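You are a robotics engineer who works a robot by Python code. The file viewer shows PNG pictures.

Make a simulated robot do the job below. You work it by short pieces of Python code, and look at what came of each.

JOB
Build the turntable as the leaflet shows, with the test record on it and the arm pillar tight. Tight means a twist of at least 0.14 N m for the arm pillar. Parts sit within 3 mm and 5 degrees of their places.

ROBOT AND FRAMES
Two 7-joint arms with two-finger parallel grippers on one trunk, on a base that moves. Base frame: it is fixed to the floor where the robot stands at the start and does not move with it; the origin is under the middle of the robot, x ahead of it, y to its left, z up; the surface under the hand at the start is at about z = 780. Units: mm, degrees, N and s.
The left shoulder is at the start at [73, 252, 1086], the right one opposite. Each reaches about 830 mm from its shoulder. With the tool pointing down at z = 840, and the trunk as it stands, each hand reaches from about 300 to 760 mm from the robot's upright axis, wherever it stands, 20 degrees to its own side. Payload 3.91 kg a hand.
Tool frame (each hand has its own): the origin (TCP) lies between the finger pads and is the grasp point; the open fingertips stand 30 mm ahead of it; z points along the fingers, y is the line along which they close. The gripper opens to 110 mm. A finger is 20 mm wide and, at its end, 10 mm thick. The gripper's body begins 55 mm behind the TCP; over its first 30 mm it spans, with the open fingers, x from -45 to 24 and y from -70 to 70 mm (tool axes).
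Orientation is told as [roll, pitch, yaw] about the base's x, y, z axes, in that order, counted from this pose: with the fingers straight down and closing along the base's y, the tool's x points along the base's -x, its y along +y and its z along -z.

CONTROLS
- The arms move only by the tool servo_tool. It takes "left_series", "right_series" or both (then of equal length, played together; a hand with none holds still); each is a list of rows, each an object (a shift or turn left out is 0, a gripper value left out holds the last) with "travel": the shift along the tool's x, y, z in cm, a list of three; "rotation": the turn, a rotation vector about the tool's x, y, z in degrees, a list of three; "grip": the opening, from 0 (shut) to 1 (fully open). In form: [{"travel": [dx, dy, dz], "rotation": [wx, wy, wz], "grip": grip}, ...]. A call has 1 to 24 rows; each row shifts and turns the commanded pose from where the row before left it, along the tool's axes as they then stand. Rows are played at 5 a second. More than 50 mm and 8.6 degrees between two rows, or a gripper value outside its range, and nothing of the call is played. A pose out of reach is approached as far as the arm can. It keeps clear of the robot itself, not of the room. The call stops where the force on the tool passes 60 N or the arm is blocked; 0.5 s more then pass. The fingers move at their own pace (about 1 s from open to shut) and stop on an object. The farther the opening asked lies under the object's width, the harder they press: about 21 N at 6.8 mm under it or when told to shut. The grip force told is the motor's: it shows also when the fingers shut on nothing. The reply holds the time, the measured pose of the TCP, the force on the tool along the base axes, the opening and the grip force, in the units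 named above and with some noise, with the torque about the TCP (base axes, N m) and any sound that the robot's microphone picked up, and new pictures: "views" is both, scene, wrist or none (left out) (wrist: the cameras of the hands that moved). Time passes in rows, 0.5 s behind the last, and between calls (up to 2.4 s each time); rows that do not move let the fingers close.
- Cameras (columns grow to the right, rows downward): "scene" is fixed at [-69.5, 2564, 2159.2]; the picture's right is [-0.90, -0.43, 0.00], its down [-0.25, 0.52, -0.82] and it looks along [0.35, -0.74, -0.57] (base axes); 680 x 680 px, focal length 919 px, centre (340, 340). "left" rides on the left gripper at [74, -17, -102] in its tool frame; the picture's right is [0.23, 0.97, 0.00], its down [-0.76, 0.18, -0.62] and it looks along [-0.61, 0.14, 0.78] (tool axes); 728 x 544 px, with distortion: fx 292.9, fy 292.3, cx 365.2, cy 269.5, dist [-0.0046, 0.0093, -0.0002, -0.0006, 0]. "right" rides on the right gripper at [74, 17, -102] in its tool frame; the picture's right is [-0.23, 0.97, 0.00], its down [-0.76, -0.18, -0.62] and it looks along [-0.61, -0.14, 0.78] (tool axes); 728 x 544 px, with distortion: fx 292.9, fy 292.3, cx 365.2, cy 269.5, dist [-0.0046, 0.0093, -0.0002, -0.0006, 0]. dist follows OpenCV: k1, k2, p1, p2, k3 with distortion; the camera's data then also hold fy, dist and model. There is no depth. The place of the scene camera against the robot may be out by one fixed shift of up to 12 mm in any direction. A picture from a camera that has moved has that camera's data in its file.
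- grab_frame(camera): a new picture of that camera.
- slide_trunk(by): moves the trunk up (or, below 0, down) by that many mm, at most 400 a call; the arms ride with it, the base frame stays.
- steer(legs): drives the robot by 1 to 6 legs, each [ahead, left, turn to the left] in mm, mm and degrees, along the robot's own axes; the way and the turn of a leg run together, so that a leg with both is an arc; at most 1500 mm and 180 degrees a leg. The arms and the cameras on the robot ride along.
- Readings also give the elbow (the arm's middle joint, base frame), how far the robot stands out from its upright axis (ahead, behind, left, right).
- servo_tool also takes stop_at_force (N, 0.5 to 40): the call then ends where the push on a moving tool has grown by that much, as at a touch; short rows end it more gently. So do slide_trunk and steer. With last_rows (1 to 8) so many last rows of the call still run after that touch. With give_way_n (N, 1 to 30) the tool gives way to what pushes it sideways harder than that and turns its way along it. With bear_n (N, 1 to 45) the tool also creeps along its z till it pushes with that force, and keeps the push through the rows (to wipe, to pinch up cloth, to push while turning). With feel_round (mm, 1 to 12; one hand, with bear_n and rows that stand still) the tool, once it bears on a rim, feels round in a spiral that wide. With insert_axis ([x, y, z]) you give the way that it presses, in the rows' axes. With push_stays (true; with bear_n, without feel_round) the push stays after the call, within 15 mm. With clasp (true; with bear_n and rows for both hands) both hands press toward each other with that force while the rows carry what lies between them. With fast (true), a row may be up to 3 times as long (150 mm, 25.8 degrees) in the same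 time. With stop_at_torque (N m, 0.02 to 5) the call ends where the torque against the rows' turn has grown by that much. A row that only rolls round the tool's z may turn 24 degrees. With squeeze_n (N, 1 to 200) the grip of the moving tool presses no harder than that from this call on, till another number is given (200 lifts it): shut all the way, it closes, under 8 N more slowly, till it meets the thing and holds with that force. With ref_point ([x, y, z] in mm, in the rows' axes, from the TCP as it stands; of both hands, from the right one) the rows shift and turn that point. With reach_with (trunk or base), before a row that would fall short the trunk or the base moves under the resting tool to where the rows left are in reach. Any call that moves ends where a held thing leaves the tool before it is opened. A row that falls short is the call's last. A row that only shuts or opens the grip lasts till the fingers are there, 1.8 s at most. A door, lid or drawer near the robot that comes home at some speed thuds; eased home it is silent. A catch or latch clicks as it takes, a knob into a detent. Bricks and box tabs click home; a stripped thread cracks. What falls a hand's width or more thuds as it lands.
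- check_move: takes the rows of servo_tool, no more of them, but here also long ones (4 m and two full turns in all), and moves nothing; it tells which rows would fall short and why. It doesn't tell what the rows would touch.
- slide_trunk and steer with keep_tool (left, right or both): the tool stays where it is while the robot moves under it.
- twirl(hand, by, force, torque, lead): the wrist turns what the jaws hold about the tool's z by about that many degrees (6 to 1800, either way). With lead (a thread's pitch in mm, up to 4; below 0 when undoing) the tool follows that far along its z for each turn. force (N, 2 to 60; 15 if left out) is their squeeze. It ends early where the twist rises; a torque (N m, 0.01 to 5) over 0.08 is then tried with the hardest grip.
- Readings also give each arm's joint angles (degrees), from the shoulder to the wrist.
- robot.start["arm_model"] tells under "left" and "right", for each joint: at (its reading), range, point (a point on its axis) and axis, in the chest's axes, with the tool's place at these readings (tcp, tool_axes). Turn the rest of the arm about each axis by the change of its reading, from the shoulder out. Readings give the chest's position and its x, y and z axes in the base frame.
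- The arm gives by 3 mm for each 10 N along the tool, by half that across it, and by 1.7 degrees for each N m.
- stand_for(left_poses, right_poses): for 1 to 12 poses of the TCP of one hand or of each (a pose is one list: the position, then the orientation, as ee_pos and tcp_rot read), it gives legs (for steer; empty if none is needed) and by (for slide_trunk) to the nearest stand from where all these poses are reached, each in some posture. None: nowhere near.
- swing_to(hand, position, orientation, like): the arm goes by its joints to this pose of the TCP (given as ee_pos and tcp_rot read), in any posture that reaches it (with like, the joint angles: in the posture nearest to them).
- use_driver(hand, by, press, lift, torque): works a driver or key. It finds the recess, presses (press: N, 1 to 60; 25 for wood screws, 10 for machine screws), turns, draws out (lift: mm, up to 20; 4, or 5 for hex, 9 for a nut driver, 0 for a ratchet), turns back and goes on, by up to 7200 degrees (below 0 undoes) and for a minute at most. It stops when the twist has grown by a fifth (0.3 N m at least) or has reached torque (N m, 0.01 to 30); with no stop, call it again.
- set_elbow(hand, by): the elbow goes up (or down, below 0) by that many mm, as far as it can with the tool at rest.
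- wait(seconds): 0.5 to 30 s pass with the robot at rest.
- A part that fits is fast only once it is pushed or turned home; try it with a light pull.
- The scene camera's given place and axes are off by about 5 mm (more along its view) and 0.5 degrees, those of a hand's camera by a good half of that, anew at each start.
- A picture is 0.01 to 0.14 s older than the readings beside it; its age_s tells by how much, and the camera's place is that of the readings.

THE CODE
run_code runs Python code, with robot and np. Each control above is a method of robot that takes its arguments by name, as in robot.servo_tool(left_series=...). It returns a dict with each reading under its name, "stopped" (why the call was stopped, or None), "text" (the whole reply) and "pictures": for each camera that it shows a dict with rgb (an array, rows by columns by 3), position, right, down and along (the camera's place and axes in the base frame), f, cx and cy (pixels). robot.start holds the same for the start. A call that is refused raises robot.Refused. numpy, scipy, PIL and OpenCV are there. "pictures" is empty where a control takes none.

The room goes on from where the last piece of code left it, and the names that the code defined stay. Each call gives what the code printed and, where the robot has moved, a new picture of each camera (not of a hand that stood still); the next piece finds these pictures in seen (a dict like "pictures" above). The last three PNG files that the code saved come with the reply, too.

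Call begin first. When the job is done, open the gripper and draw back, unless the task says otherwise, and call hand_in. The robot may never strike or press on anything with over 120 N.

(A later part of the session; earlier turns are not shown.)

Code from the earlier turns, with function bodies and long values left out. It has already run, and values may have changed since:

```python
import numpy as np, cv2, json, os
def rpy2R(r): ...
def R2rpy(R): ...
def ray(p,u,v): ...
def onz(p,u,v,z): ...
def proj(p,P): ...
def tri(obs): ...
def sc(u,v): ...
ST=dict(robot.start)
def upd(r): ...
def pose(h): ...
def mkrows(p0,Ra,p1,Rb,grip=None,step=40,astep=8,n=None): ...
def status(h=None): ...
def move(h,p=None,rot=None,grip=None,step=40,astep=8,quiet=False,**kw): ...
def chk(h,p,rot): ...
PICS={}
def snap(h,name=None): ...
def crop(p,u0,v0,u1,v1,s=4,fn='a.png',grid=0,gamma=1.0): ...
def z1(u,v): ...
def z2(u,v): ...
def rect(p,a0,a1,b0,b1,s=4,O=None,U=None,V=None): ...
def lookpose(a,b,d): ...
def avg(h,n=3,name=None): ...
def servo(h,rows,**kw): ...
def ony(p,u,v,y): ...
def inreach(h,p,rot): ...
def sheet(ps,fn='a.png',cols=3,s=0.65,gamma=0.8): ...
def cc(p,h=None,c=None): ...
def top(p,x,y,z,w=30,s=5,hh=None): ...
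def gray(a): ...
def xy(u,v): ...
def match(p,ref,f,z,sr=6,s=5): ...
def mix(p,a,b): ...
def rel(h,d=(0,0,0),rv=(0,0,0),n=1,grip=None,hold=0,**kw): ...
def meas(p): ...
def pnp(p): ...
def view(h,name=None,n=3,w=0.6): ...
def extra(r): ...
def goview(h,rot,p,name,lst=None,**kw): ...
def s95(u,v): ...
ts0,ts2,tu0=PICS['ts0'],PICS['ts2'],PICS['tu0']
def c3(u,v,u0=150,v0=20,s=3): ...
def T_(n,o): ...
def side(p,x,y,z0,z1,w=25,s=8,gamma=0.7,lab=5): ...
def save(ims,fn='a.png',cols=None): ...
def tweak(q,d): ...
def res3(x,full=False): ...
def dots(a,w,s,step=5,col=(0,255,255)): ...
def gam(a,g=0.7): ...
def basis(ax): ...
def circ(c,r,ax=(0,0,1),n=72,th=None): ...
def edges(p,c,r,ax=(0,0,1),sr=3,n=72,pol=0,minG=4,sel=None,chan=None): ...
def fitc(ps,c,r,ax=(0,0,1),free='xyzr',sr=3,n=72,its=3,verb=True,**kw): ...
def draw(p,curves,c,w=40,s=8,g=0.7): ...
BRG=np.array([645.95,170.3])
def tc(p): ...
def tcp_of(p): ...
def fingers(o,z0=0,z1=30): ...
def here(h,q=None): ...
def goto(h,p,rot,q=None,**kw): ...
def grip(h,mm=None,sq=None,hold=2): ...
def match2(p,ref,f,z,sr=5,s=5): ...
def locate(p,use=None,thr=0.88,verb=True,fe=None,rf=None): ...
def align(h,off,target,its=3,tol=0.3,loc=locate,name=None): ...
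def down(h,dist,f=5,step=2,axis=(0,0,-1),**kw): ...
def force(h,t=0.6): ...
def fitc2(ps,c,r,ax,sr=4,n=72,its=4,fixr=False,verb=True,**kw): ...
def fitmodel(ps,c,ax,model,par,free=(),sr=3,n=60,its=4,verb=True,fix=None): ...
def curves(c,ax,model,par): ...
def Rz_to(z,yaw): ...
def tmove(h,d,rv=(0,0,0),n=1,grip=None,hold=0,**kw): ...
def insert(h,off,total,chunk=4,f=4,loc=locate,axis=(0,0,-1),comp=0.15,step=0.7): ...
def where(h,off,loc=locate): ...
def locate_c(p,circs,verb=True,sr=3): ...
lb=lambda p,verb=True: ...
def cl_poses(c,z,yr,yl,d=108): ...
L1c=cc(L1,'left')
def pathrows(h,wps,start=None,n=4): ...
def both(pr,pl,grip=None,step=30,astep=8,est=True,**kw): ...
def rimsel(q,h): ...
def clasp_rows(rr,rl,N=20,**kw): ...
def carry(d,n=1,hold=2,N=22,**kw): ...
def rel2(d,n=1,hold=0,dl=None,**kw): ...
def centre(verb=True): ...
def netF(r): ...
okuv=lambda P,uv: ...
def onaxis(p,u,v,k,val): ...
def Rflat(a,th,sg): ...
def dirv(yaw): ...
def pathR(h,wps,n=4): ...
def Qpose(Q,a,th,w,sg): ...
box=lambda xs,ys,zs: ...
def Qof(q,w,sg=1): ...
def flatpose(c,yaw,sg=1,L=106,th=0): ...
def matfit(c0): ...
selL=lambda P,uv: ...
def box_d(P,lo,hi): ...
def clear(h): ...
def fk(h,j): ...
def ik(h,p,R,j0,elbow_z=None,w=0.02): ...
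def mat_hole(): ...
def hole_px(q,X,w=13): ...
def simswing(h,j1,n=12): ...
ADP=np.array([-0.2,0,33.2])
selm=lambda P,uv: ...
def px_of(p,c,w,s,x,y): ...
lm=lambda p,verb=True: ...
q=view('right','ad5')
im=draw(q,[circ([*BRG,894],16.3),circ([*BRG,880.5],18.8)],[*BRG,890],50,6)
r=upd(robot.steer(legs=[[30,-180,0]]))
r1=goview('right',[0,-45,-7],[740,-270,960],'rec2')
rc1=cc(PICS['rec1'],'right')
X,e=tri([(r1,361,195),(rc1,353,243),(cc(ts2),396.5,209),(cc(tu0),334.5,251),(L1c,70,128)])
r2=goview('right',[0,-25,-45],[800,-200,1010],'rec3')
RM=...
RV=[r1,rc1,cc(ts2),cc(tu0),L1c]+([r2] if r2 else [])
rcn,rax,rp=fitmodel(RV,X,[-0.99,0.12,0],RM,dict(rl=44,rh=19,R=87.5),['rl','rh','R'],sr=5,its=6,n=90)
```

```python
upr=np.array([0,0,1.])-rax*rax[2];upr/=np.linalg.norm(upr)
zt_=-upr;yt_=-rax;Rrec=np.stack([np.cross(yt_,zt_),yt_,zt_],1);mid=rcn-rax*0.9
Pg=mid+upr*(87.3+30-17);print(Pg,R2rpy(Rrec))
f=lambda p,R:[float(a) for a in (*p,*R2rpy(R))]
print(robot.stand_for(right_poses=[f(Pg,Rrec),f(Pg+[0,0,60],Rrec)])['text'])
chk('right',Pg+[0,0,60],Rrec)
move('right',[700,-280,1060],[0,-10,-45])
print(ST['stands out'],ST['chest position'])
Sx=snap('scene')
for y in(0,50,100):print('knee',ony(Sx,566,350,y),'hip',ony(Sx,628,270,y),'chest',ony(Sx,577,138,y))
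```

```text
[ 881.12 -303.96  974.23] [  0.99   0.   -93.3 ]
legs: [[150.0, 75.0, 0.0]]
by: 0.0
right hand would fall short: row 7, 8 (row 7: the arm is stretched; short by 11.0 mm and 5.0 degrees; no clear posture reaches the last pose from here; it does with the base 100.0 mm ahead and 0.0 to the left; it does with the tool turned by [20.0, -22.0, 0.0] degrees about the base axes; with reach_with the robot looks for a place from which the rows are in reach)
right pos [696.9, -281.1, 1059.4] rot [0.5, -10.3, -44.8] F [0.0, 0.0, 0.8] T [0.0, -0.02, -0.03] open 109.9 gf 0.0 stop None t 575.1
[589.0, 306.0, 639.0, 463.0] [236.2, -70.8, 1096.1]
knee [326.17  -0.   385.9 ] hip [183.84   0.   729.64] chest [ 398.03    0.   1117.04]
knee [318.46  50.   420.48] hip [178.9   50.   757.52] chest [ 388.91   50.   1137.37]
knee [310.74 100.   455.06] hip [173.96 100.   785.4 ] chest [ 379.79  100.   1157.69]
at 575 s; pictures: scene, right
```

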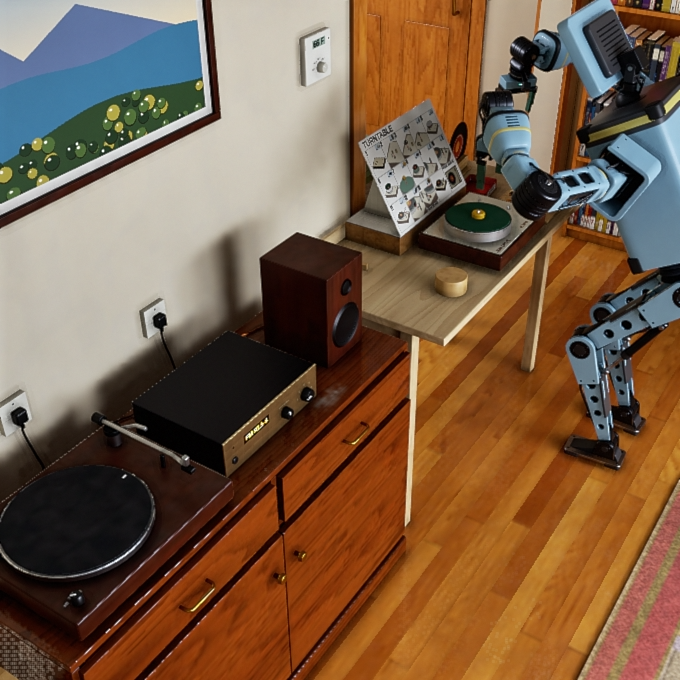

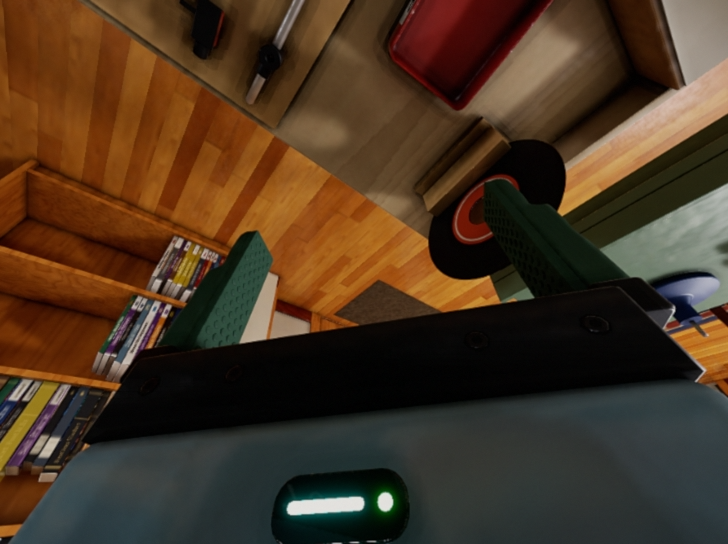

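```python
r=upd(robot.steer(legs=[[120,0,0]]));extra(r);print(r['robot x, y, heading']);status()
if inreach('right',Pg+[0,0,55],Rrec):
    move('right',Pg+[0,0,55],Rrec,grip=30/110)
    q=view('right','rec4');print(ST['right_joint angles'])
    rcn2,rax2,_=fitmodel(RV[:2]+[r2,q,q],rcn,rax,[RM[0],RM[2]],rp,[],sr=4,its=4,n=90)
    save([draw(q,curves(rcn,rax,RM,rp),(365,150),150,3)])
```

```text
[304.2, -81.1, -6.7]
left pos [714.5, 259.9, 1078.7] rot [0.1, -0.1, -7.2] F [0.4, -0.3, -0.6] T [-0.01, 0.03, 0.0] open 109.8 gf 0.0 stop None t 576.7
right pos [820.4, -297.0, 1059.3] rot [0.2, -10.3, -44.9] F [0.5, 0.0, -0.1] T [-0.02, 0.02, -0.04] open 109.9 gf 0.0 stop None t 576.7
right pos [878.6, -305.5, 1029.4] rot [1.0, 0.4, -93.5] F [-0.7, 0.3, 0.7] T [-0.01, 0.01, 0.0] open 30.3 gf 0.0 stop None t 578.5
[134.5, 25.5, -89.1, 74.1, -80.3, 99.0, -44.0]
c [ 883.18 -303.9   873.62] axis [-0.998, 0.05, -0.033] tilt 88.1 {'rl': 44.09, 'rh': 19.23, 'R': 87.24} n 688 med 0.51
at 579 s; pictures: scene, right, left, a.png
```

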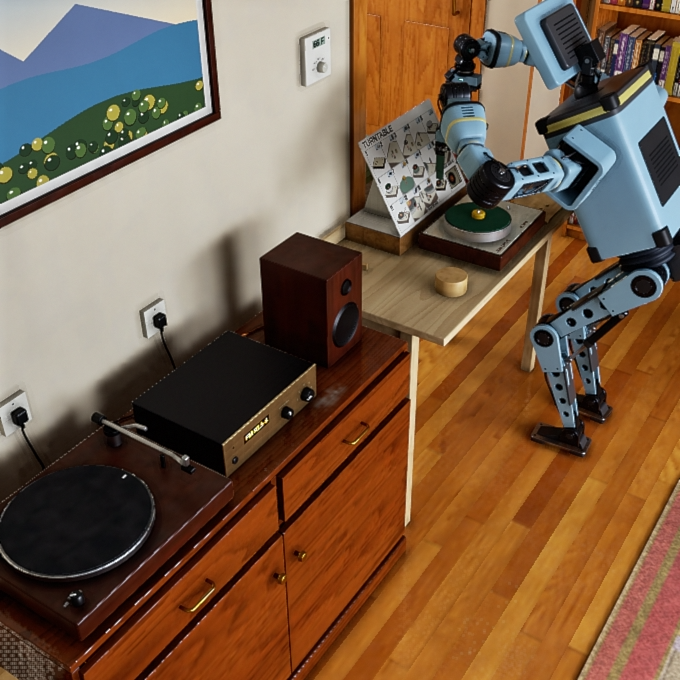

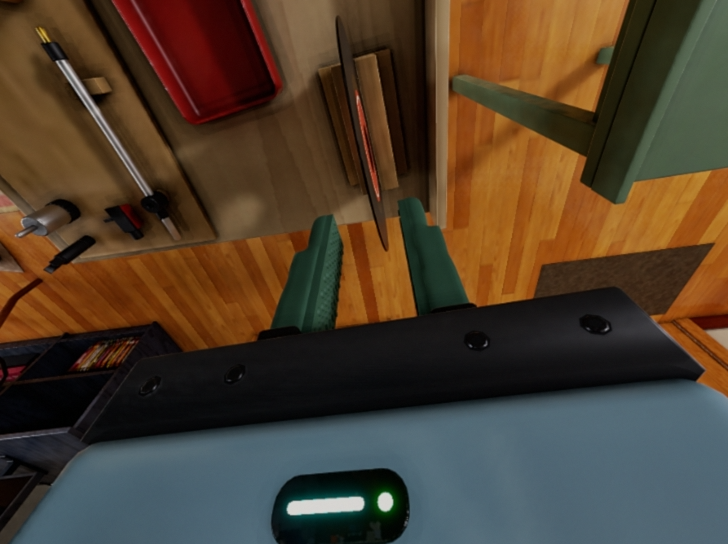

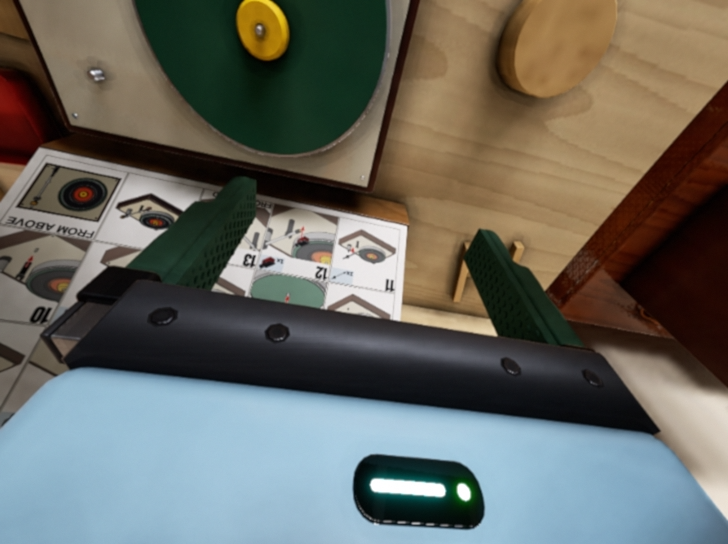

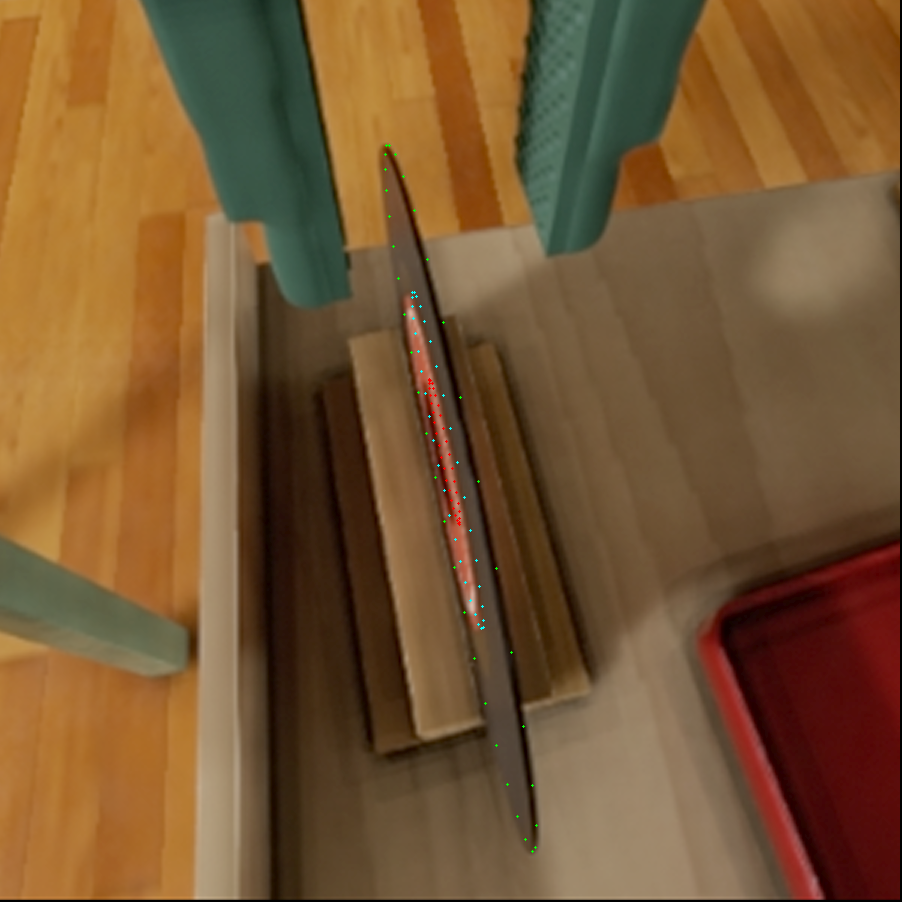

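```python
goto('right',Pg,Rrec,q,step=4,stop_at_force=3,grip=16/110)
q=view('right','rec5');P,R=tcp_of(q);print(R.T@(mid-P),R.T@rax)
t=tc(q)
selR=lambda P,uv: 5<uv[1]<192
cT,aT,_=fitmodel([t],R.T@(mid-P),R.T@rax,[(0.9,87.3,-1,dict(sel=selR,pol=1)),(-0.9,87.3,1,dict(sel=selR))],{},n=240,sr=3,its=4,fix=lambda c,a:[(c[0]-(R.T@(mid-P))[0])*3,(c[2]-(R.T@(mid-P))[2])*3])
save([draw(t,[circ(cT+.9*aT,87.3,aT,120),circ(cT-.9*aT,87.3,aT,120),fingers(ST['right_opening'])],(365,150),150,3)])
print('edge y at fingers',(cT+ (np.array([0,0,-1.])-aT*(-aT[2]))*80))
```

```text
right pos [880.9, -303.5, 974.2] rot [1.0, -0.3, -93.2] F [0.3, 1.2, 0.6] T [0.05, 0.04, -0.03] open 16.3 gf 0.1 stop None t 582.4
[  0.87   0.16 100.1 ] [ 0. -1.  0.]
c [  0.87  -1.72 100.11] axis [0.021, -1.0, -0.001] tilt 89.9 {} n 99 med 0.27
edge y at fingers [ 0.87 -1.62 20.11]
at 583 s; pictures: scene, right, a.png
```

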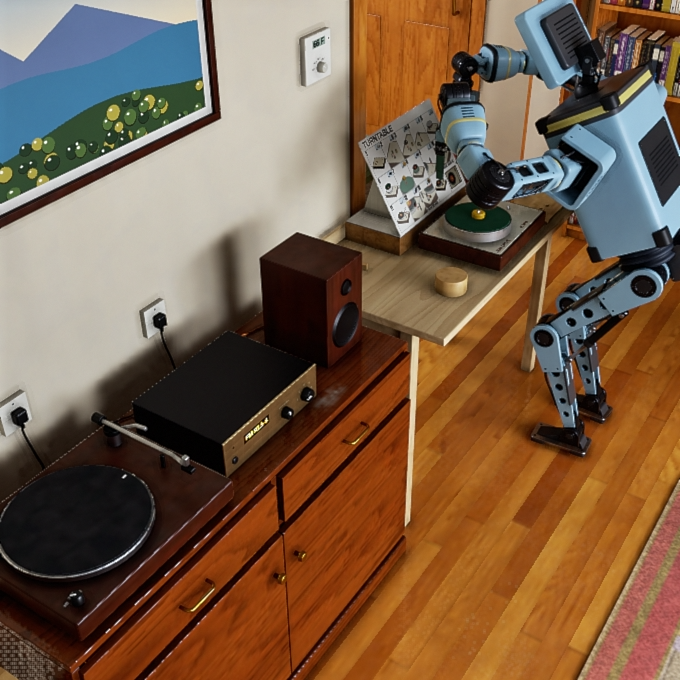

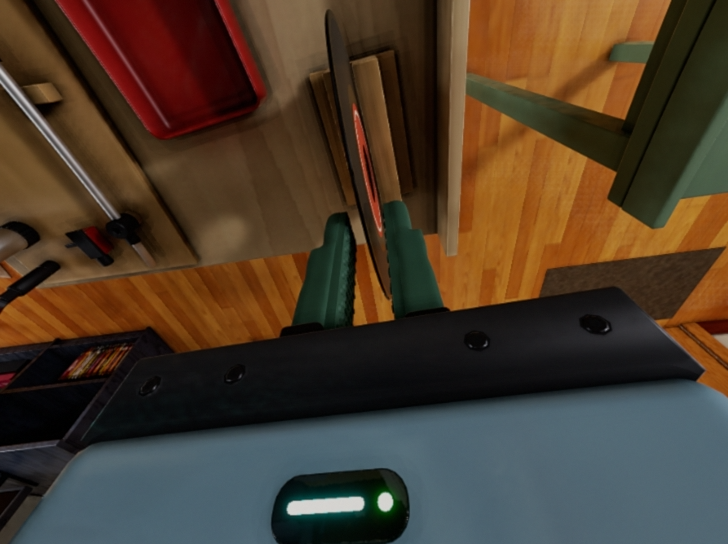

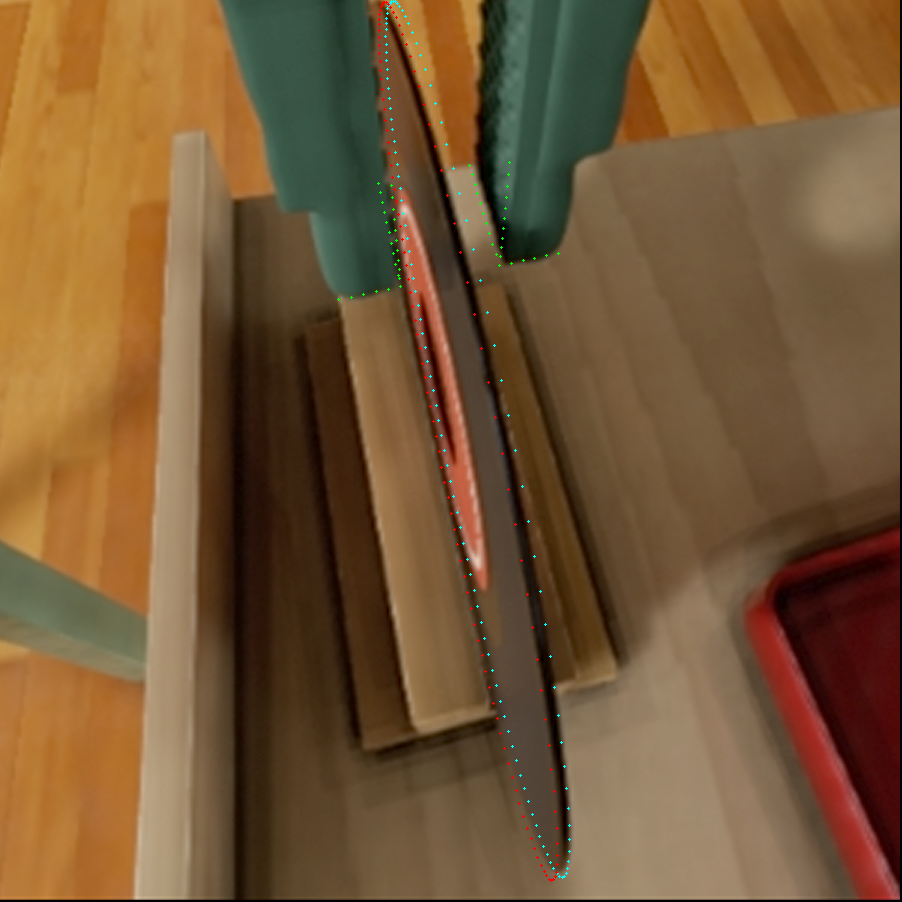

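```python
grip('right',6);grip('right',0,15);print(force('right',1))
r=tmove('right',(0,0,-20),n=10,stop_at_force=5);status('right')
if not r['stopped']:
    r=tmove('right',(0,0,-50),n=10,stop_at_force=5);status('right');print(force('right',1))
q=view('right','rec6');t=tc(q)
save([draw(t,[circ([0.9,-0.9,100.1],87.3,[0,1,0],120),circ([0.9,.9,100.1],87.3,[0,1,0],120)],(365,150),150,3)])
```

```text
right pos [880.8, -303.4, 974.1] rot [1.0, -0.3, -93.5] F [0.2, -0.2, -1.1] T [0.04, 0.0, -0.01] open 6.4 gf 0.0 stop None t 584.0
right pos [880.9, -303.4, 974.1] rot [1.1, -0.3, -93.5] F [0.7, 0.1, 0.0] T [0.02, -0.03, 0.03] open 0.9 gf 21.0 stop None t 585.0
(array([ 0.12,  0.16, -0.01]), array([ 0.01, -0.07,  0.07]))
right pos [881.5, -300.8, 993.2] rot [1.1, -0.3, -93.4] F [0.4, 0.6, -1.0] T [0.0, -0.04, -0.01] open 0.9 gf 21.0 stop None t 588.5
right pos [880.3, -300.0, 1043.0] rot [1.1, -0.3, -93.4] F [-0.2, 0.2, -0.6] T [-0.01, -0.01, 0.01] open 0.9 gf 21.4 stop None t 591.0
(array([-0.13,  0.14, -0.5 ]), array([-0.03,  0.02,  0.02]))
at 593 s; pictures: scene, right, a.png
```

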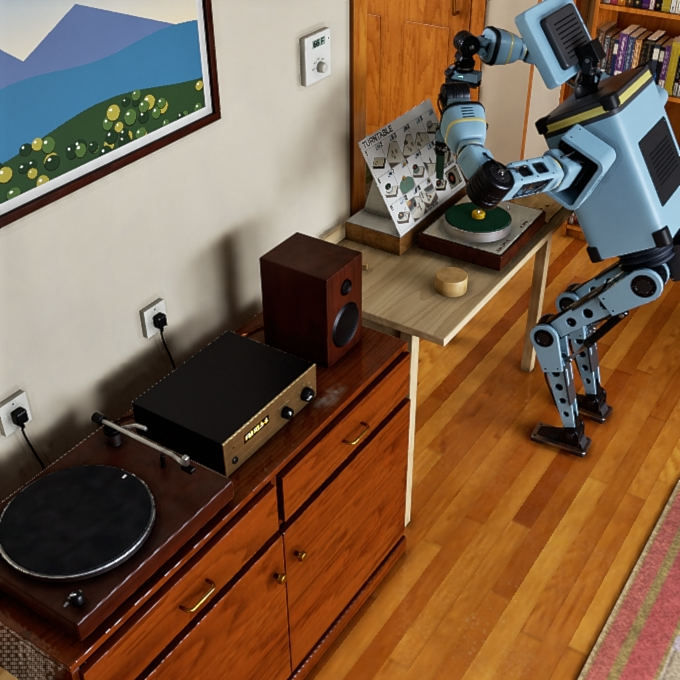

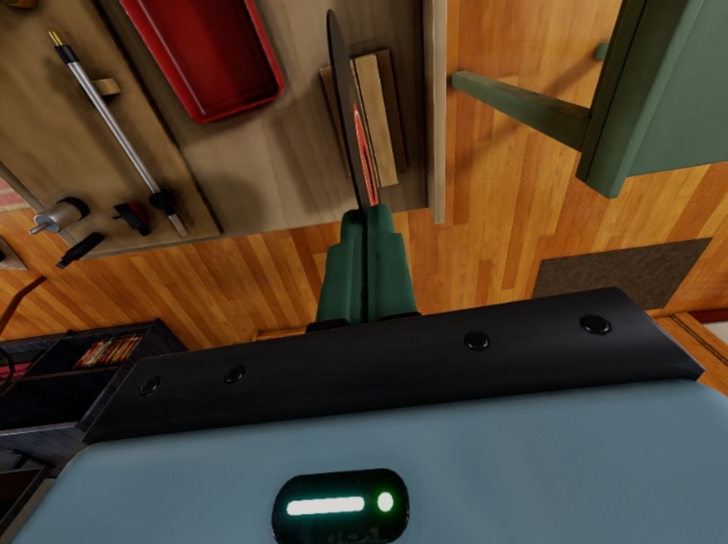

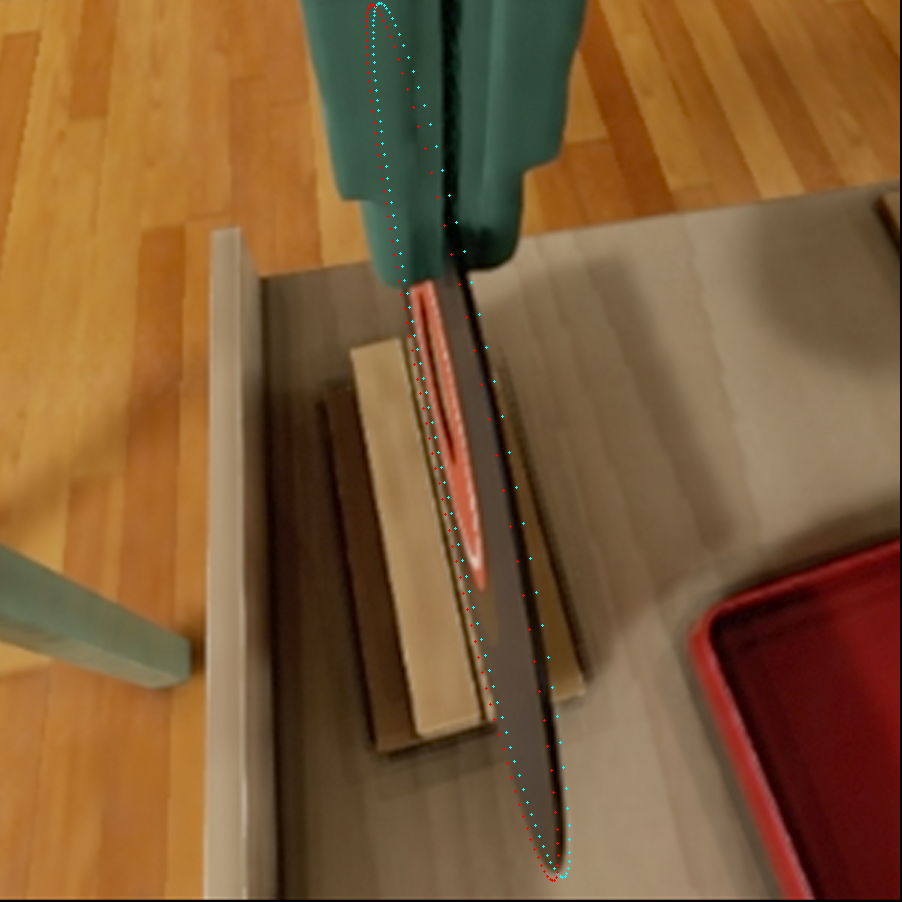

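```python
move('right',[830,-300,1100],None,step=15)
r=upd(robot.steer(legs=[[-230,120,0]]));extra(r);print(r['robot x, y, heading']);status()
REC=np.array([0.9,0,100.1])
for phi in(40,50,60):
    pf,Rf=flatpose([*BRG,1000],phi,sg=-1,L=100)
    W=[([600,-120,1110],rpy2R([0,0,-130])),([590,-20,1100],Rflat(dirv(phi),50,-1)[0]),(pf,Rf),flatpose([*BRG,900],phi,sg=-1,L=100),flatpose([*BRG,888],phi,sg=-1,L=100,th=4)]
    print(phi,R2rpy(Rflat(dirv(phi),89.9,-1)[0]),robot.check_move(right_series=pathR('right',W))['text'])
    for ez in(900,1000,1080):print('   ',*ik('right',*W[-1],np.array([100.,40,-80,110,0,60,0]),ez))
```

```text
right pos [829.1, -301.1, 1100.7] rot [1.1, -0.3, -93.6] F [-0.2, 0.6, -0.5] T [0.02, 0.05, 0.01] open 0.9 gf 21.3 stop None t 594.2
[90.6, 66.7, -6.7]
left pos [498.9, 405.8, 1078.8] rot [0.1, -0.2, -7.3] F [0.1, -0.1, -0.3] T [-0.01, 0.0, 0.06] open 109.8 gf 0.1 stop None t 596.5
right pos [613.9, -155.4, 1100.9] rot [1.0, -0.3, -93.6] F [0.2, -0.3, -1.0] T [0.0, -0.03, 0.0] open 0.9 gf 20.9 stop None t 596.5
40 [ -0.1   0.  130. ] right hand would fall short: row 12, 13, 14, 15, 16, 17, 18, 19, 20 (row 12: joint 5 at its end (1 is at the shoulder); short by 39.0 mm and 11.0 degrees; another posture of the arm reaches the last pose; with reach_with the robot looks for a place from which the rows are in reach)
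    [ 84.    22.71 -86.8  116.76 -24.85 -45.6  -10.63] 3.410605131648481e-13 [ 371.97 -319.71  900.  ]
    [ 106.51   19.57 -109.98  116.77  -29.13  -56.14   15.56] 6.366462912410498e-12 [ 427.48 -310.33 1000.  ]
    [ 122.18   11.45 -126.25  116.77  -28.27  -65.05   34.06] 4.547473508864641e-13 [ 452.89 -270.5  1080.  ]
50 [ -0.1   0.  140. ] every row is in reach
    [ 82.2   27.08 -80.65 113.54 -16.12 -26.77 -18.73] 1.1368683772161603e-13 [ 358.24 -342.56  900.  ]
    [ 105.73   25.67 -106.94  113.54  -36.15  -37.29   20.1 ] 9.094947017729282e-13 [ 412.51 -342.14 1000.  ]
    [ 122.18   18.06 -125.73  113.55  -40.89  -48.83   41.07] 3.183231456205249e-12 [ 441.46 -307.07 1080.  ]
60 [ -0.1   0.  150. ] every row is in reach
    [ 81.09  28.58 -74.7  107.37  21.82 -10.44 -56.01] 3.296918293926865e-12 [ 352.67 -350.58  900.  ]
    [ 105.07   28.89 -103.64  107.36  -54.27  -19.53   37.08] 3.694822225952521e-13 [ 403.29 -358.12 1000.  ]
    [ 122.15   21.88 -124.89  107.36  -61.12  -35.14   58.26] 3.410605131648481e-13 [ 433.02 -327.39 1080.  ]
at 597 s; pictures: scene, right, left
```

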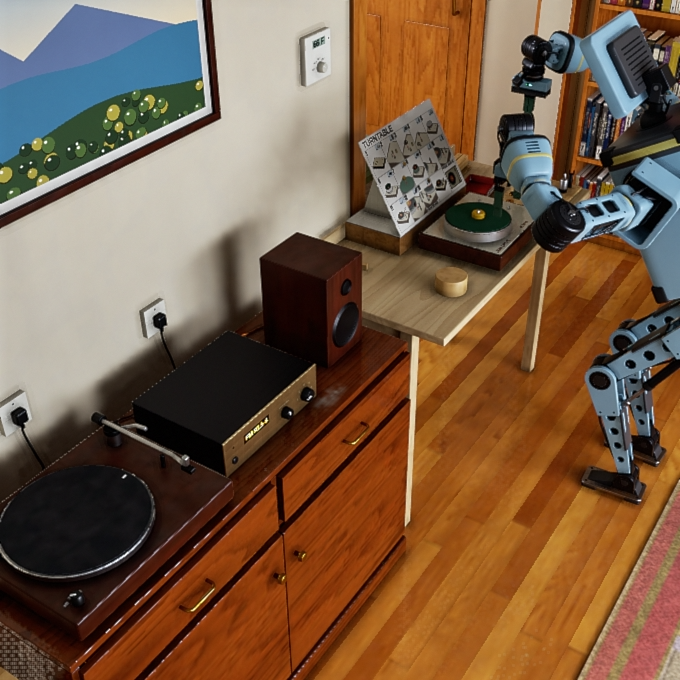

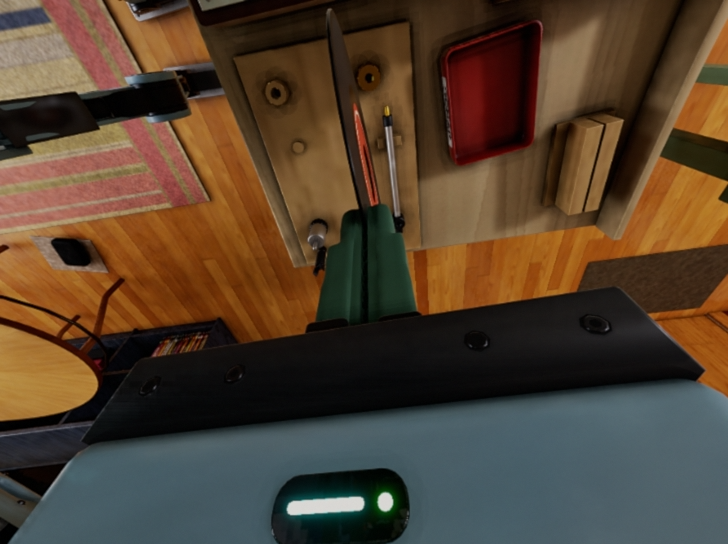

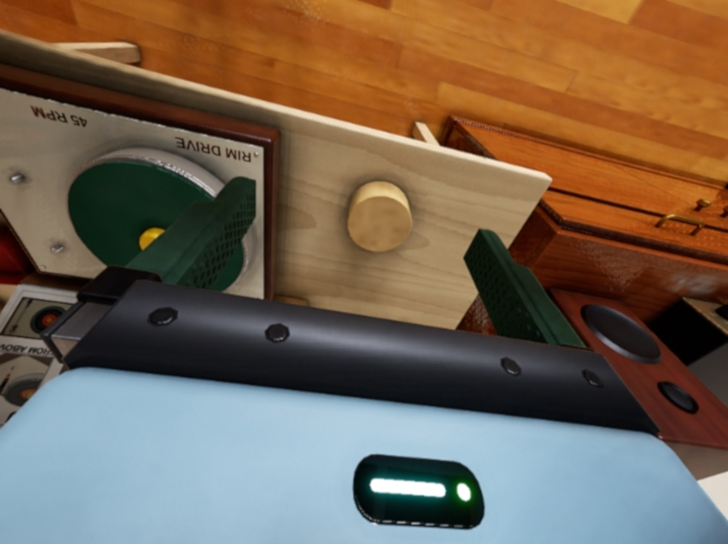

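```python
print(ST['right_joint angles'])
for phi in(50,55,60,65):
    for z,th in((1000,0),(888,4)):
        W_=flatpose([*BRG,z],phi,sg=-1,L=100,th=th)
        for ez in(800,1000):
            j,e_,el=ik('right',*W_,np.array([70.,40,-50,110,-160,30,150]),ez);print(phi,z,ez,j,round(e_,2),el,W_[0]-190*W_[1][:,2])
Wm=flatpose([*BRG,1060],45,sg=-1,L=100,th=20)
j1,e_,el=ik('right',*Wm,np.array([110.,20,-110,116,-30,-56,15]),1080);print(j1,e_,el);simswing('right',j1)
```

```text
[143.9, 29.0, -90.3, 82.3, -72.0, 103.0, -38.0]
50 1000 800 [  56.79    5.01  -38.82  120.84 -149.82   45.36   88.99] 0.0 [ 294.67 -219.36  800.  ] [ 459.54  -51.85 1000.  ]
50 1000 1000 [  74.82   20.65  -58.09  120.74 -164.     35.35  124.1 ] 1.07 [ 351.11 -309.83  870.07] [ 459.54  -51.85 1000.  ]
50 888 800 [  55.44   15.41  -50.06  113.56 -154.9    29.49   96.12] 0.0 [ 274.92 -273.29  800.  ] [460.   -51.31 908.23]
50 888 1000 [  62.53   20.27  -58.06  113.47 -164.     26.44  112.62] 1.1 [ 300.16 -301.64  824.56] [460.   -51.31 908.23]
55 1000 800 [  56.58    3.65  -34.07  117.99 -136.75   47.04   77.12] 0.0 [ 295.63 -213.5   800.  ] [ 479.61  -67.25 1000.  ]
55 1000 1000 [  85.57   26.98  -67.63  117.94 -164.     25.6   135.07] 0.52 [ 371.92 -345.31  920.5 ] [ 479.61  -67.25 1000.  ]
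55 888 800 [  55.29   14.8   -45.88  110.81 -135.54   30.11   77.58] 0.0 [ 276.01 -271.38  800.  ] [480.02 -66.68 908.23]
55 888 1000 [  73.52   26.    -67.96  110.75 -164.     18.43  123.43] 0.78 [ 333.41 -335.29  868.32] [480.02 -66.68 908.23]
60 1000 800 [  56.27    0.53  -28.52  114.45 -125.68   51.9    65.5 ] 0.0 [ 297.16 -197.91  800.  ] [ 500.95  -80.85 1000.  ]
60 1000 1000 [  94.01   30.32  -75.47  114.43 -164.     15.78  142.23] 0.23 [ 383.51 -363.45  960.18] [ 500.95  -80.85 1000.  ]
60 888 800 [  55.42   13.4   -41.66  107.37 -118.94   33.91   61.19] 0.0 [ 279.27 -265.24  800.  ] [501.3  -80.24 908.23]
60 888 1000 [  82.88   28.98  -76.69  107.33 -164.      9.9   131.16] 0.47 [ 356.91 -353.    907.3 ] [501.3  -80.24 908.23]
65 1000 800 [  54.61   -8.69  -18.72  110.25 -119.91   64.07   52.76] 0.0 [ 294.26 -148.71  801.05] [ 523.39  -92.53 1000.  ]
65 1000 1000 [ 100.81   31.76  -82.05  110.25 -164.      6.    147.23] 0.05 [ 391.6  -371.46  991.39] [ 523.39  -92.53 1000.  ]
65 888 800 [  55.76   11.04  -37.18  103.25 -107.12   40.32   48.69] 0.0 [ 284.44 -254.    800.  ] [523.69 -91.89 908.23]
65 888 1000 [  90.72   30.05  -84.25  103.23 -164.      1.1   136.86] 0.25 [ 374.69 -360.27  940.24] [523.69 -91.89 908.23]
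[117.57  21.25 -73.86 120.25  40.48 -57.99 -32.66] 2.2737367544323206e-13 [ 436.17 -320.23 1080.  ]
tcp [ 612.1  -153.79 1100.18] wrist [ 608.6  -152.48 1290.13] elbow [ 391.68 -356.59 1209.32]
tcp [ 601.11  -76.96 1091.41] wrist [ 601.25 -133.32 1272.84] elbow [ 398.13 -353.57 1198.81]
tcp [ 581.61   -6.79 1100.93] wrist [ 592.02 -115.41 1256.46] elbow [ 404.14 -350.49 1187.98]
tcp [ 561.08   50.58 1125.46] wrist [ 581.06  -98.85 1241.09] elbow [ 409.7  -347.36 1176.86]
tcp [ 546.45   92.18 1158.46] wrist [ 568.56  -83.71 1226.81] elbow [ 414.78 -344.17 1165.46]
tcp [ 542.14  118.2  1191.49] wrist [ 554.69  -70.08 1213.68] elbow [ 419.38 -340.92 1153.82]
tcp [ 548.94  131.22 1216.04] wrist [ 539.65  -58.01 1201.71] elbow [ 423.48 -337.62 1141.95]
tcp [ 563.82  134.92 1225.34] wrist [ 523.62  -47.55 1190.94] elbow [ 427.08 -334.26 1129.87]
tcp [ 580.87  132.78 1215.78] wrist [ 506.79  -38.75 1181.33] elbow [ 430.15 -330.84 1117.61]
tcp [ 592.96  126.93 1187.64] wrist [ 489.33  -31.62 1172.87] elbow [ 432.7  -327.36 1105.2 ]
tcp [ 593.76  117.73 1144.88] wrist [ 471.44  -26.17 1165.5 ] elbow [ 434.71 -323.83 1092.65]
tcp [ 579.5   103.85 1094.2 ] wrist [ 453.26  -22.4  1159.15] elbow [ 436.17 -320.23 1080.  ]
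at 597 s; pictures: none, as the robot has not moved
```

```python
move('left',[520,470,1080],[0,0,-7],quiet=True)
phi=57
W=[([600,-120,1110],rpy2R([0,0,-130])),([590,-20,1100],Rflat(dirv(phi),50,-1)[0]),flatpose([*BRG,1000],phi,sg=-1,L=100),flatpose([*BRG,925],phi,sg=-1,L=100)]
tx=robot.check_move(right_series=pathR('right',W))['text'];print(tx)
if tx.startswith('every'):
    for p_,R_ in W:
        r=move('right',p_,R_,step=14,astep=4);clear('right')
        if r['stopped']:break
```

```text
every row is in reach
right pos [598.5, -117.8, 1110.7] rot [0.3, -0.2, -129.9] F [-0.8, 0.3, -0.3] T [-0.03, -0.02, 0.0] open 0.9 gf 21.3 stop None t 599.7
right elbow [ 396.4 -339.3 1229.2] wrist [ 598.16 -116.65 1300.7 ] forearm clearance to table 392.0 joints [146.2, 25.7, -92.0, 83.3, -67.8, 101.7, 2.7]
right pos [591.6, -21.0, 1100.9] rot [-40.4, -0.4, 146.9] F [-0.2, 0.1, -0.1] T [-0.01, 0.03, -0.02] open 0.9 gf 21.0 stop None t 604.9
right elbow [ 363.9 -386.9 1220.3] wrist [ 525.2  -124.71 1245.59] forearm clearance to table 386.5 joints [148.1, 35.5, -97.4, 107.3, -71.4, 51.8, 99.0]
right pos [591.0, 86.5, 998.9] rot [-89.9, 0.2, 147.0] F [-0.1, -0.5, -1.2] T [-0.03, 0.0, 0.02] open 0.9 gf 21.3 stop None t 607.9
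right elbow [ 374.7 -353.   934.8] wrist [487.52 -72.85 999.23] forearm clearance to table 103.6 joints [87.9, 28.3, -70.0, 116.8, -163.2, 22.0, 136.4]
right pos [591.3, 86.7, 923.0] rot [-90.1, -0.3, 147.0] F [0.3, -0.1, -0.4] T [-0.04, 0.03, -0.02] open 0.9 gf 21.3 stop None t 609.5
right elbow [ 340.3 -339.7  876.2] wrist [487.82 -72.65 922.67] forearm clearance to table 62.1 joints [75.6, 26.7, -67.9, 111.1, -165.0, 14.3, 126.7]
at 609 s; pictures: scene, right, left
```

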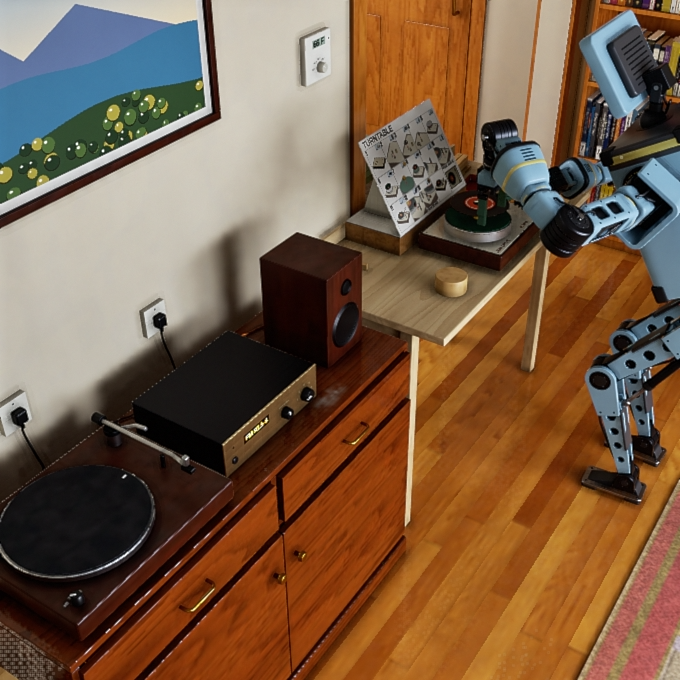

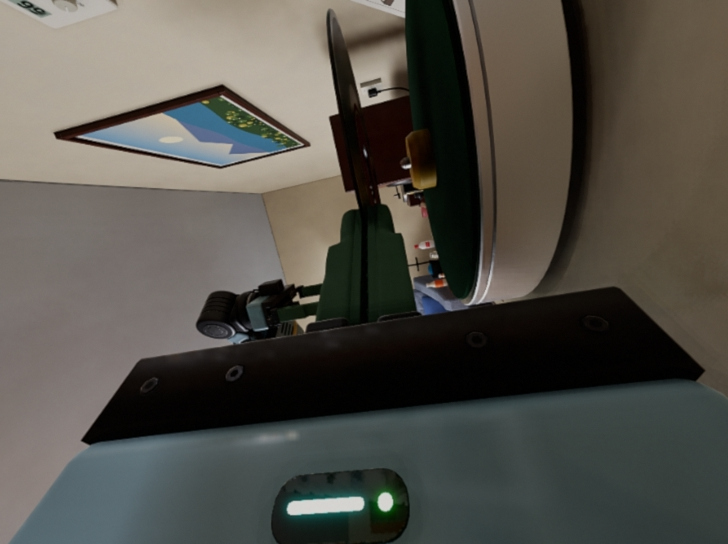

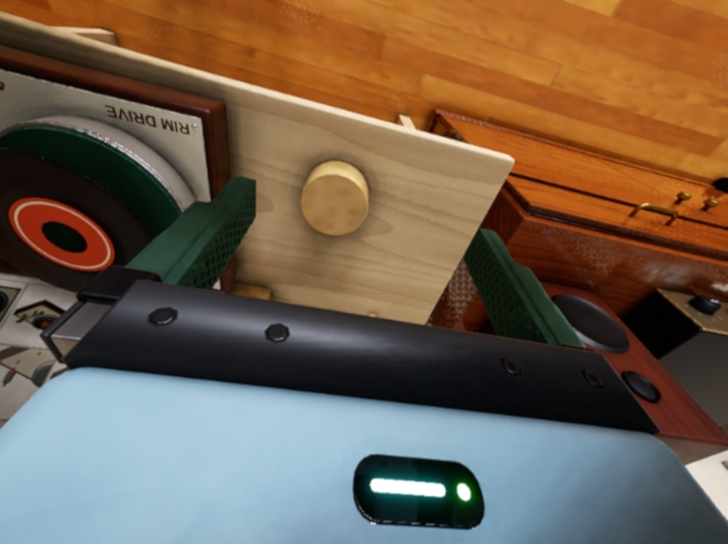

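```python
move('left',[600,330,1050],[0,5,-7],quiet=True)
w_=goview('left',[0,10,-7],[680,205,995],'w0')
def rec_meas(show=True):
    w=view('left','w1',n=2);qr=view('right','rec7',n=2,w=0);P,R=tcp_of(qr);X=P+R@REC
    okl=lambda P_,uv: uv[1]<175 or (275<uv[0]<465 and uv[1]<290)
    lab=fitc([w],X+[0,0,.9],44.1,free='xyz',n=90,sr=5,chan=[1,0,0],pol=-1,sel=okl,verb=False)
    lab=fitc([w],[*lab[:2],X[2]+.9],44.1,free='xy',n=90,sr=4,chan=[1,0,0],pol=-1,sel=okl,verb=False)
    sp=fitc([w],[*BRG,899.7],2.0,free='xy',n=24,sr=2,chan=[0,0,1],pol=-1,verb=False)
    ho=fitc([w],[*BRG,894],3.74,free='xy',n=24,sr=2,chan=[1,1,-2],pol=1,verb=False)
    print('by arm',X,'label',lab[:3],'adapter hole',ho[:2],'tip',sp[:2])
    if show: save([draw(w,[circ(lab[:3],44.1),circ(lab[:3],19.2),circ([*ho[:2],894],16.3),circ(ho[:3],3.74,n=12)],lab[:3],80,5),draw(qr,[circ([*BRG,894],16.3),circ(X,19.2)],X,60,5)])
    return X,lab,ho
X,lab,ho=rec_meas()
```

```text
left pos [678.5, 206.4, 997.8] rot [0.0, 9.9, -7.1] F [0.2, 0.0, 0.5] T [-0.03, 0.0, -0.01] open 109.8 gf 0.0 stop None t 612.2
[495.5, 420.4, 1167.3]
by arm [645.76 168.3  923.05] label [644.89 169.64 923.95] adapter hole [645.26 170.63] tip [645.68 170.97]
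at 613 s; pictures: scene, left, a.png
```

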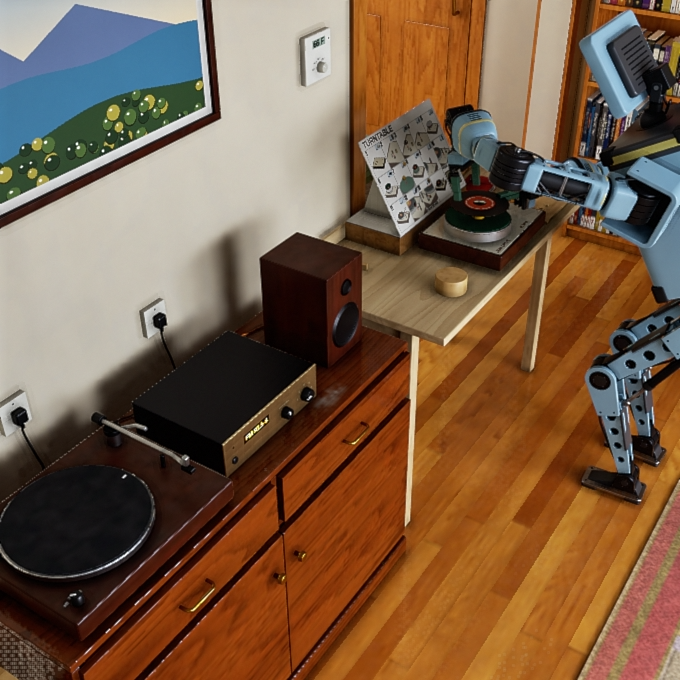

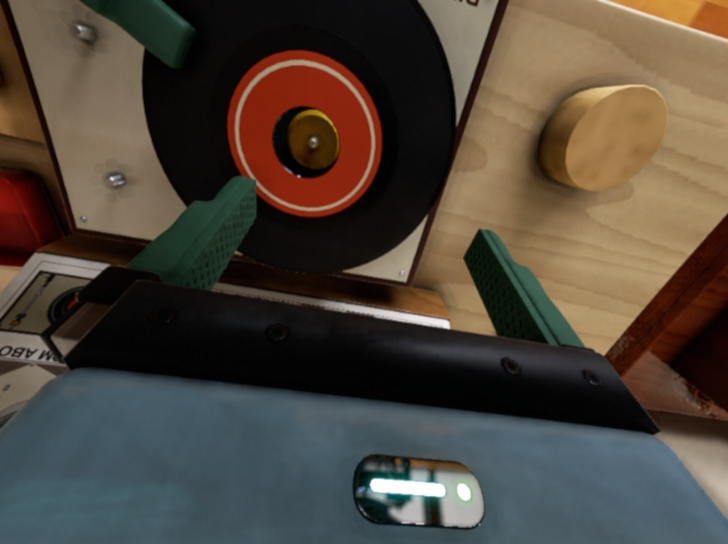

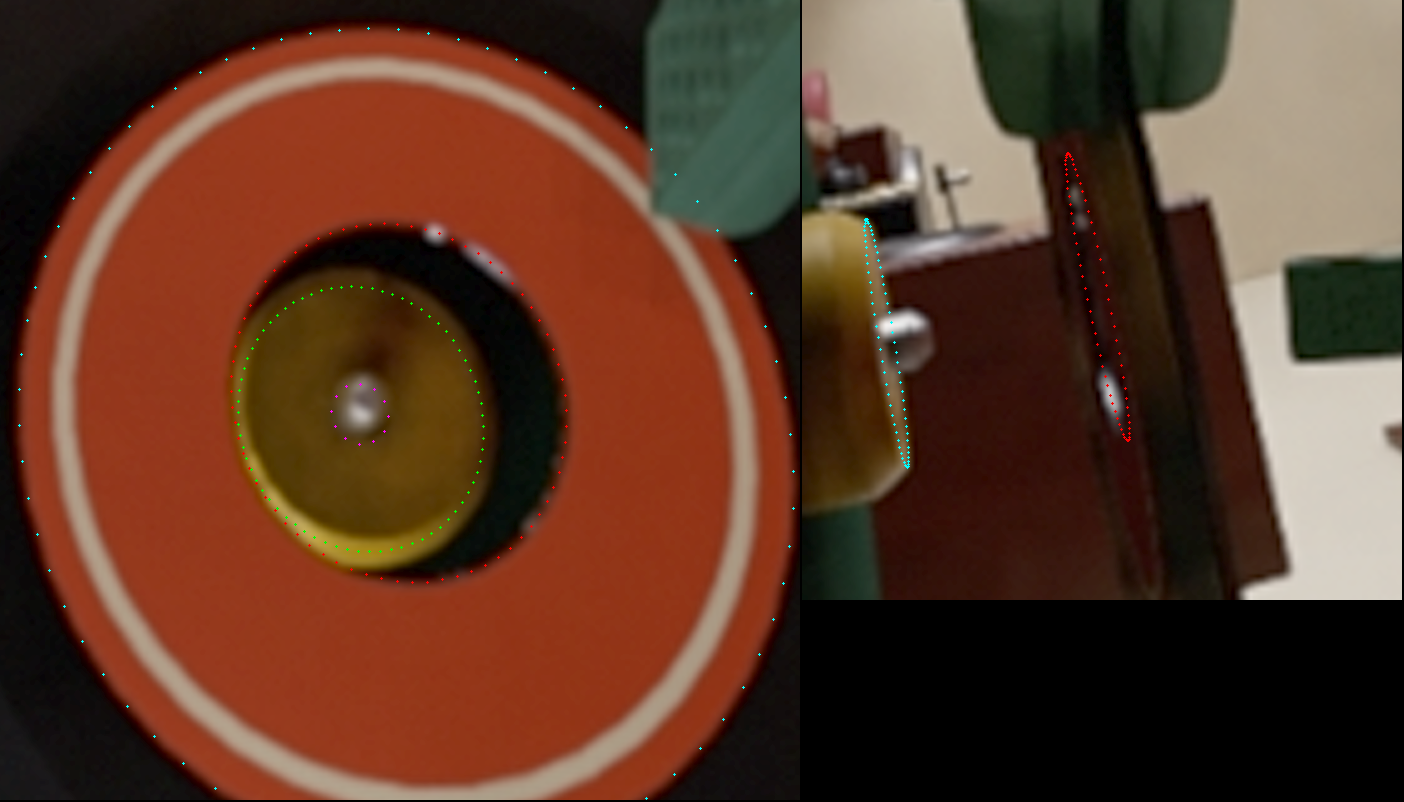

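```python
import inspect
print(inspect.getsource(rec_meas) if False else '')
status('right'); status('left')
print(clear('right'))
X,lab,ho=rec_meas()
print(X,lab,ho)
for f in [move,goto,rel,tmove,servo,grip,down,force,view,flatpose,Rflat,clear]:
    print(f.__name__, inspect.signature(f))
```

```text
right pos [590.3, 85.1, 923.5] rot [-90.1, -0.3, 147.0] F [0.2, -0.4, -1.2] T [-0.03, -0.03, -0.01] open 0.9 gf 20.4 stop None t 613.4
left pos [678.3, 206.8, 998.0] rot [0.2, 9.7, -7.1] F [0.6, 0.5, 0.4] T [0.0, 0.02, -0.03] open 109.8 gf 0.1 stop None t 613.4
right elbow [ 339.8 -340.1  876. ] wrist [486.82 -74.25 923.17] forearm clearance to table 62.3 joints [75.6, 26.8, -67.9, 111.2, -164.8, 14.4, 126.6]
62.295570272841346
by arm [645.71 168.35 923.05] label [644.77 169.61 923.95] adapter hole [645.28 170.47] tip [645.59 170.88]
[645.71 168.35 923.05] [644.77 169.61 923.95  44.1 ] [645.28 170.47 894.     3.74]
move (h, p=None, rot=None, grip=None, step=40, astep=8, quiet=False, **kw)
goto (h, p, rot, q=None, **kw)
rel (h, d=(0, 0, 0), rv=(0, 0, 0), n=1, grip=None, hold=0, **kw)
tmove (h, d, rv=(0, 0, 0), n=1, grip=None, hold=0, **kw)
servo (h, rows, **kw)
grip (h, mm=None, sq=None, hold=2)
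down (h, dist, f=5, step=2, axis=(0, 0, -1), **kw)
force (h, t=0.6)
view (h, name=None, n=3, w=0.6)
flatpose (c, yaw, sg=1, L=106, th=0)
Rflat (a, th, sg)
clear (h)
at 614 s; pictures: scene, a.png
```

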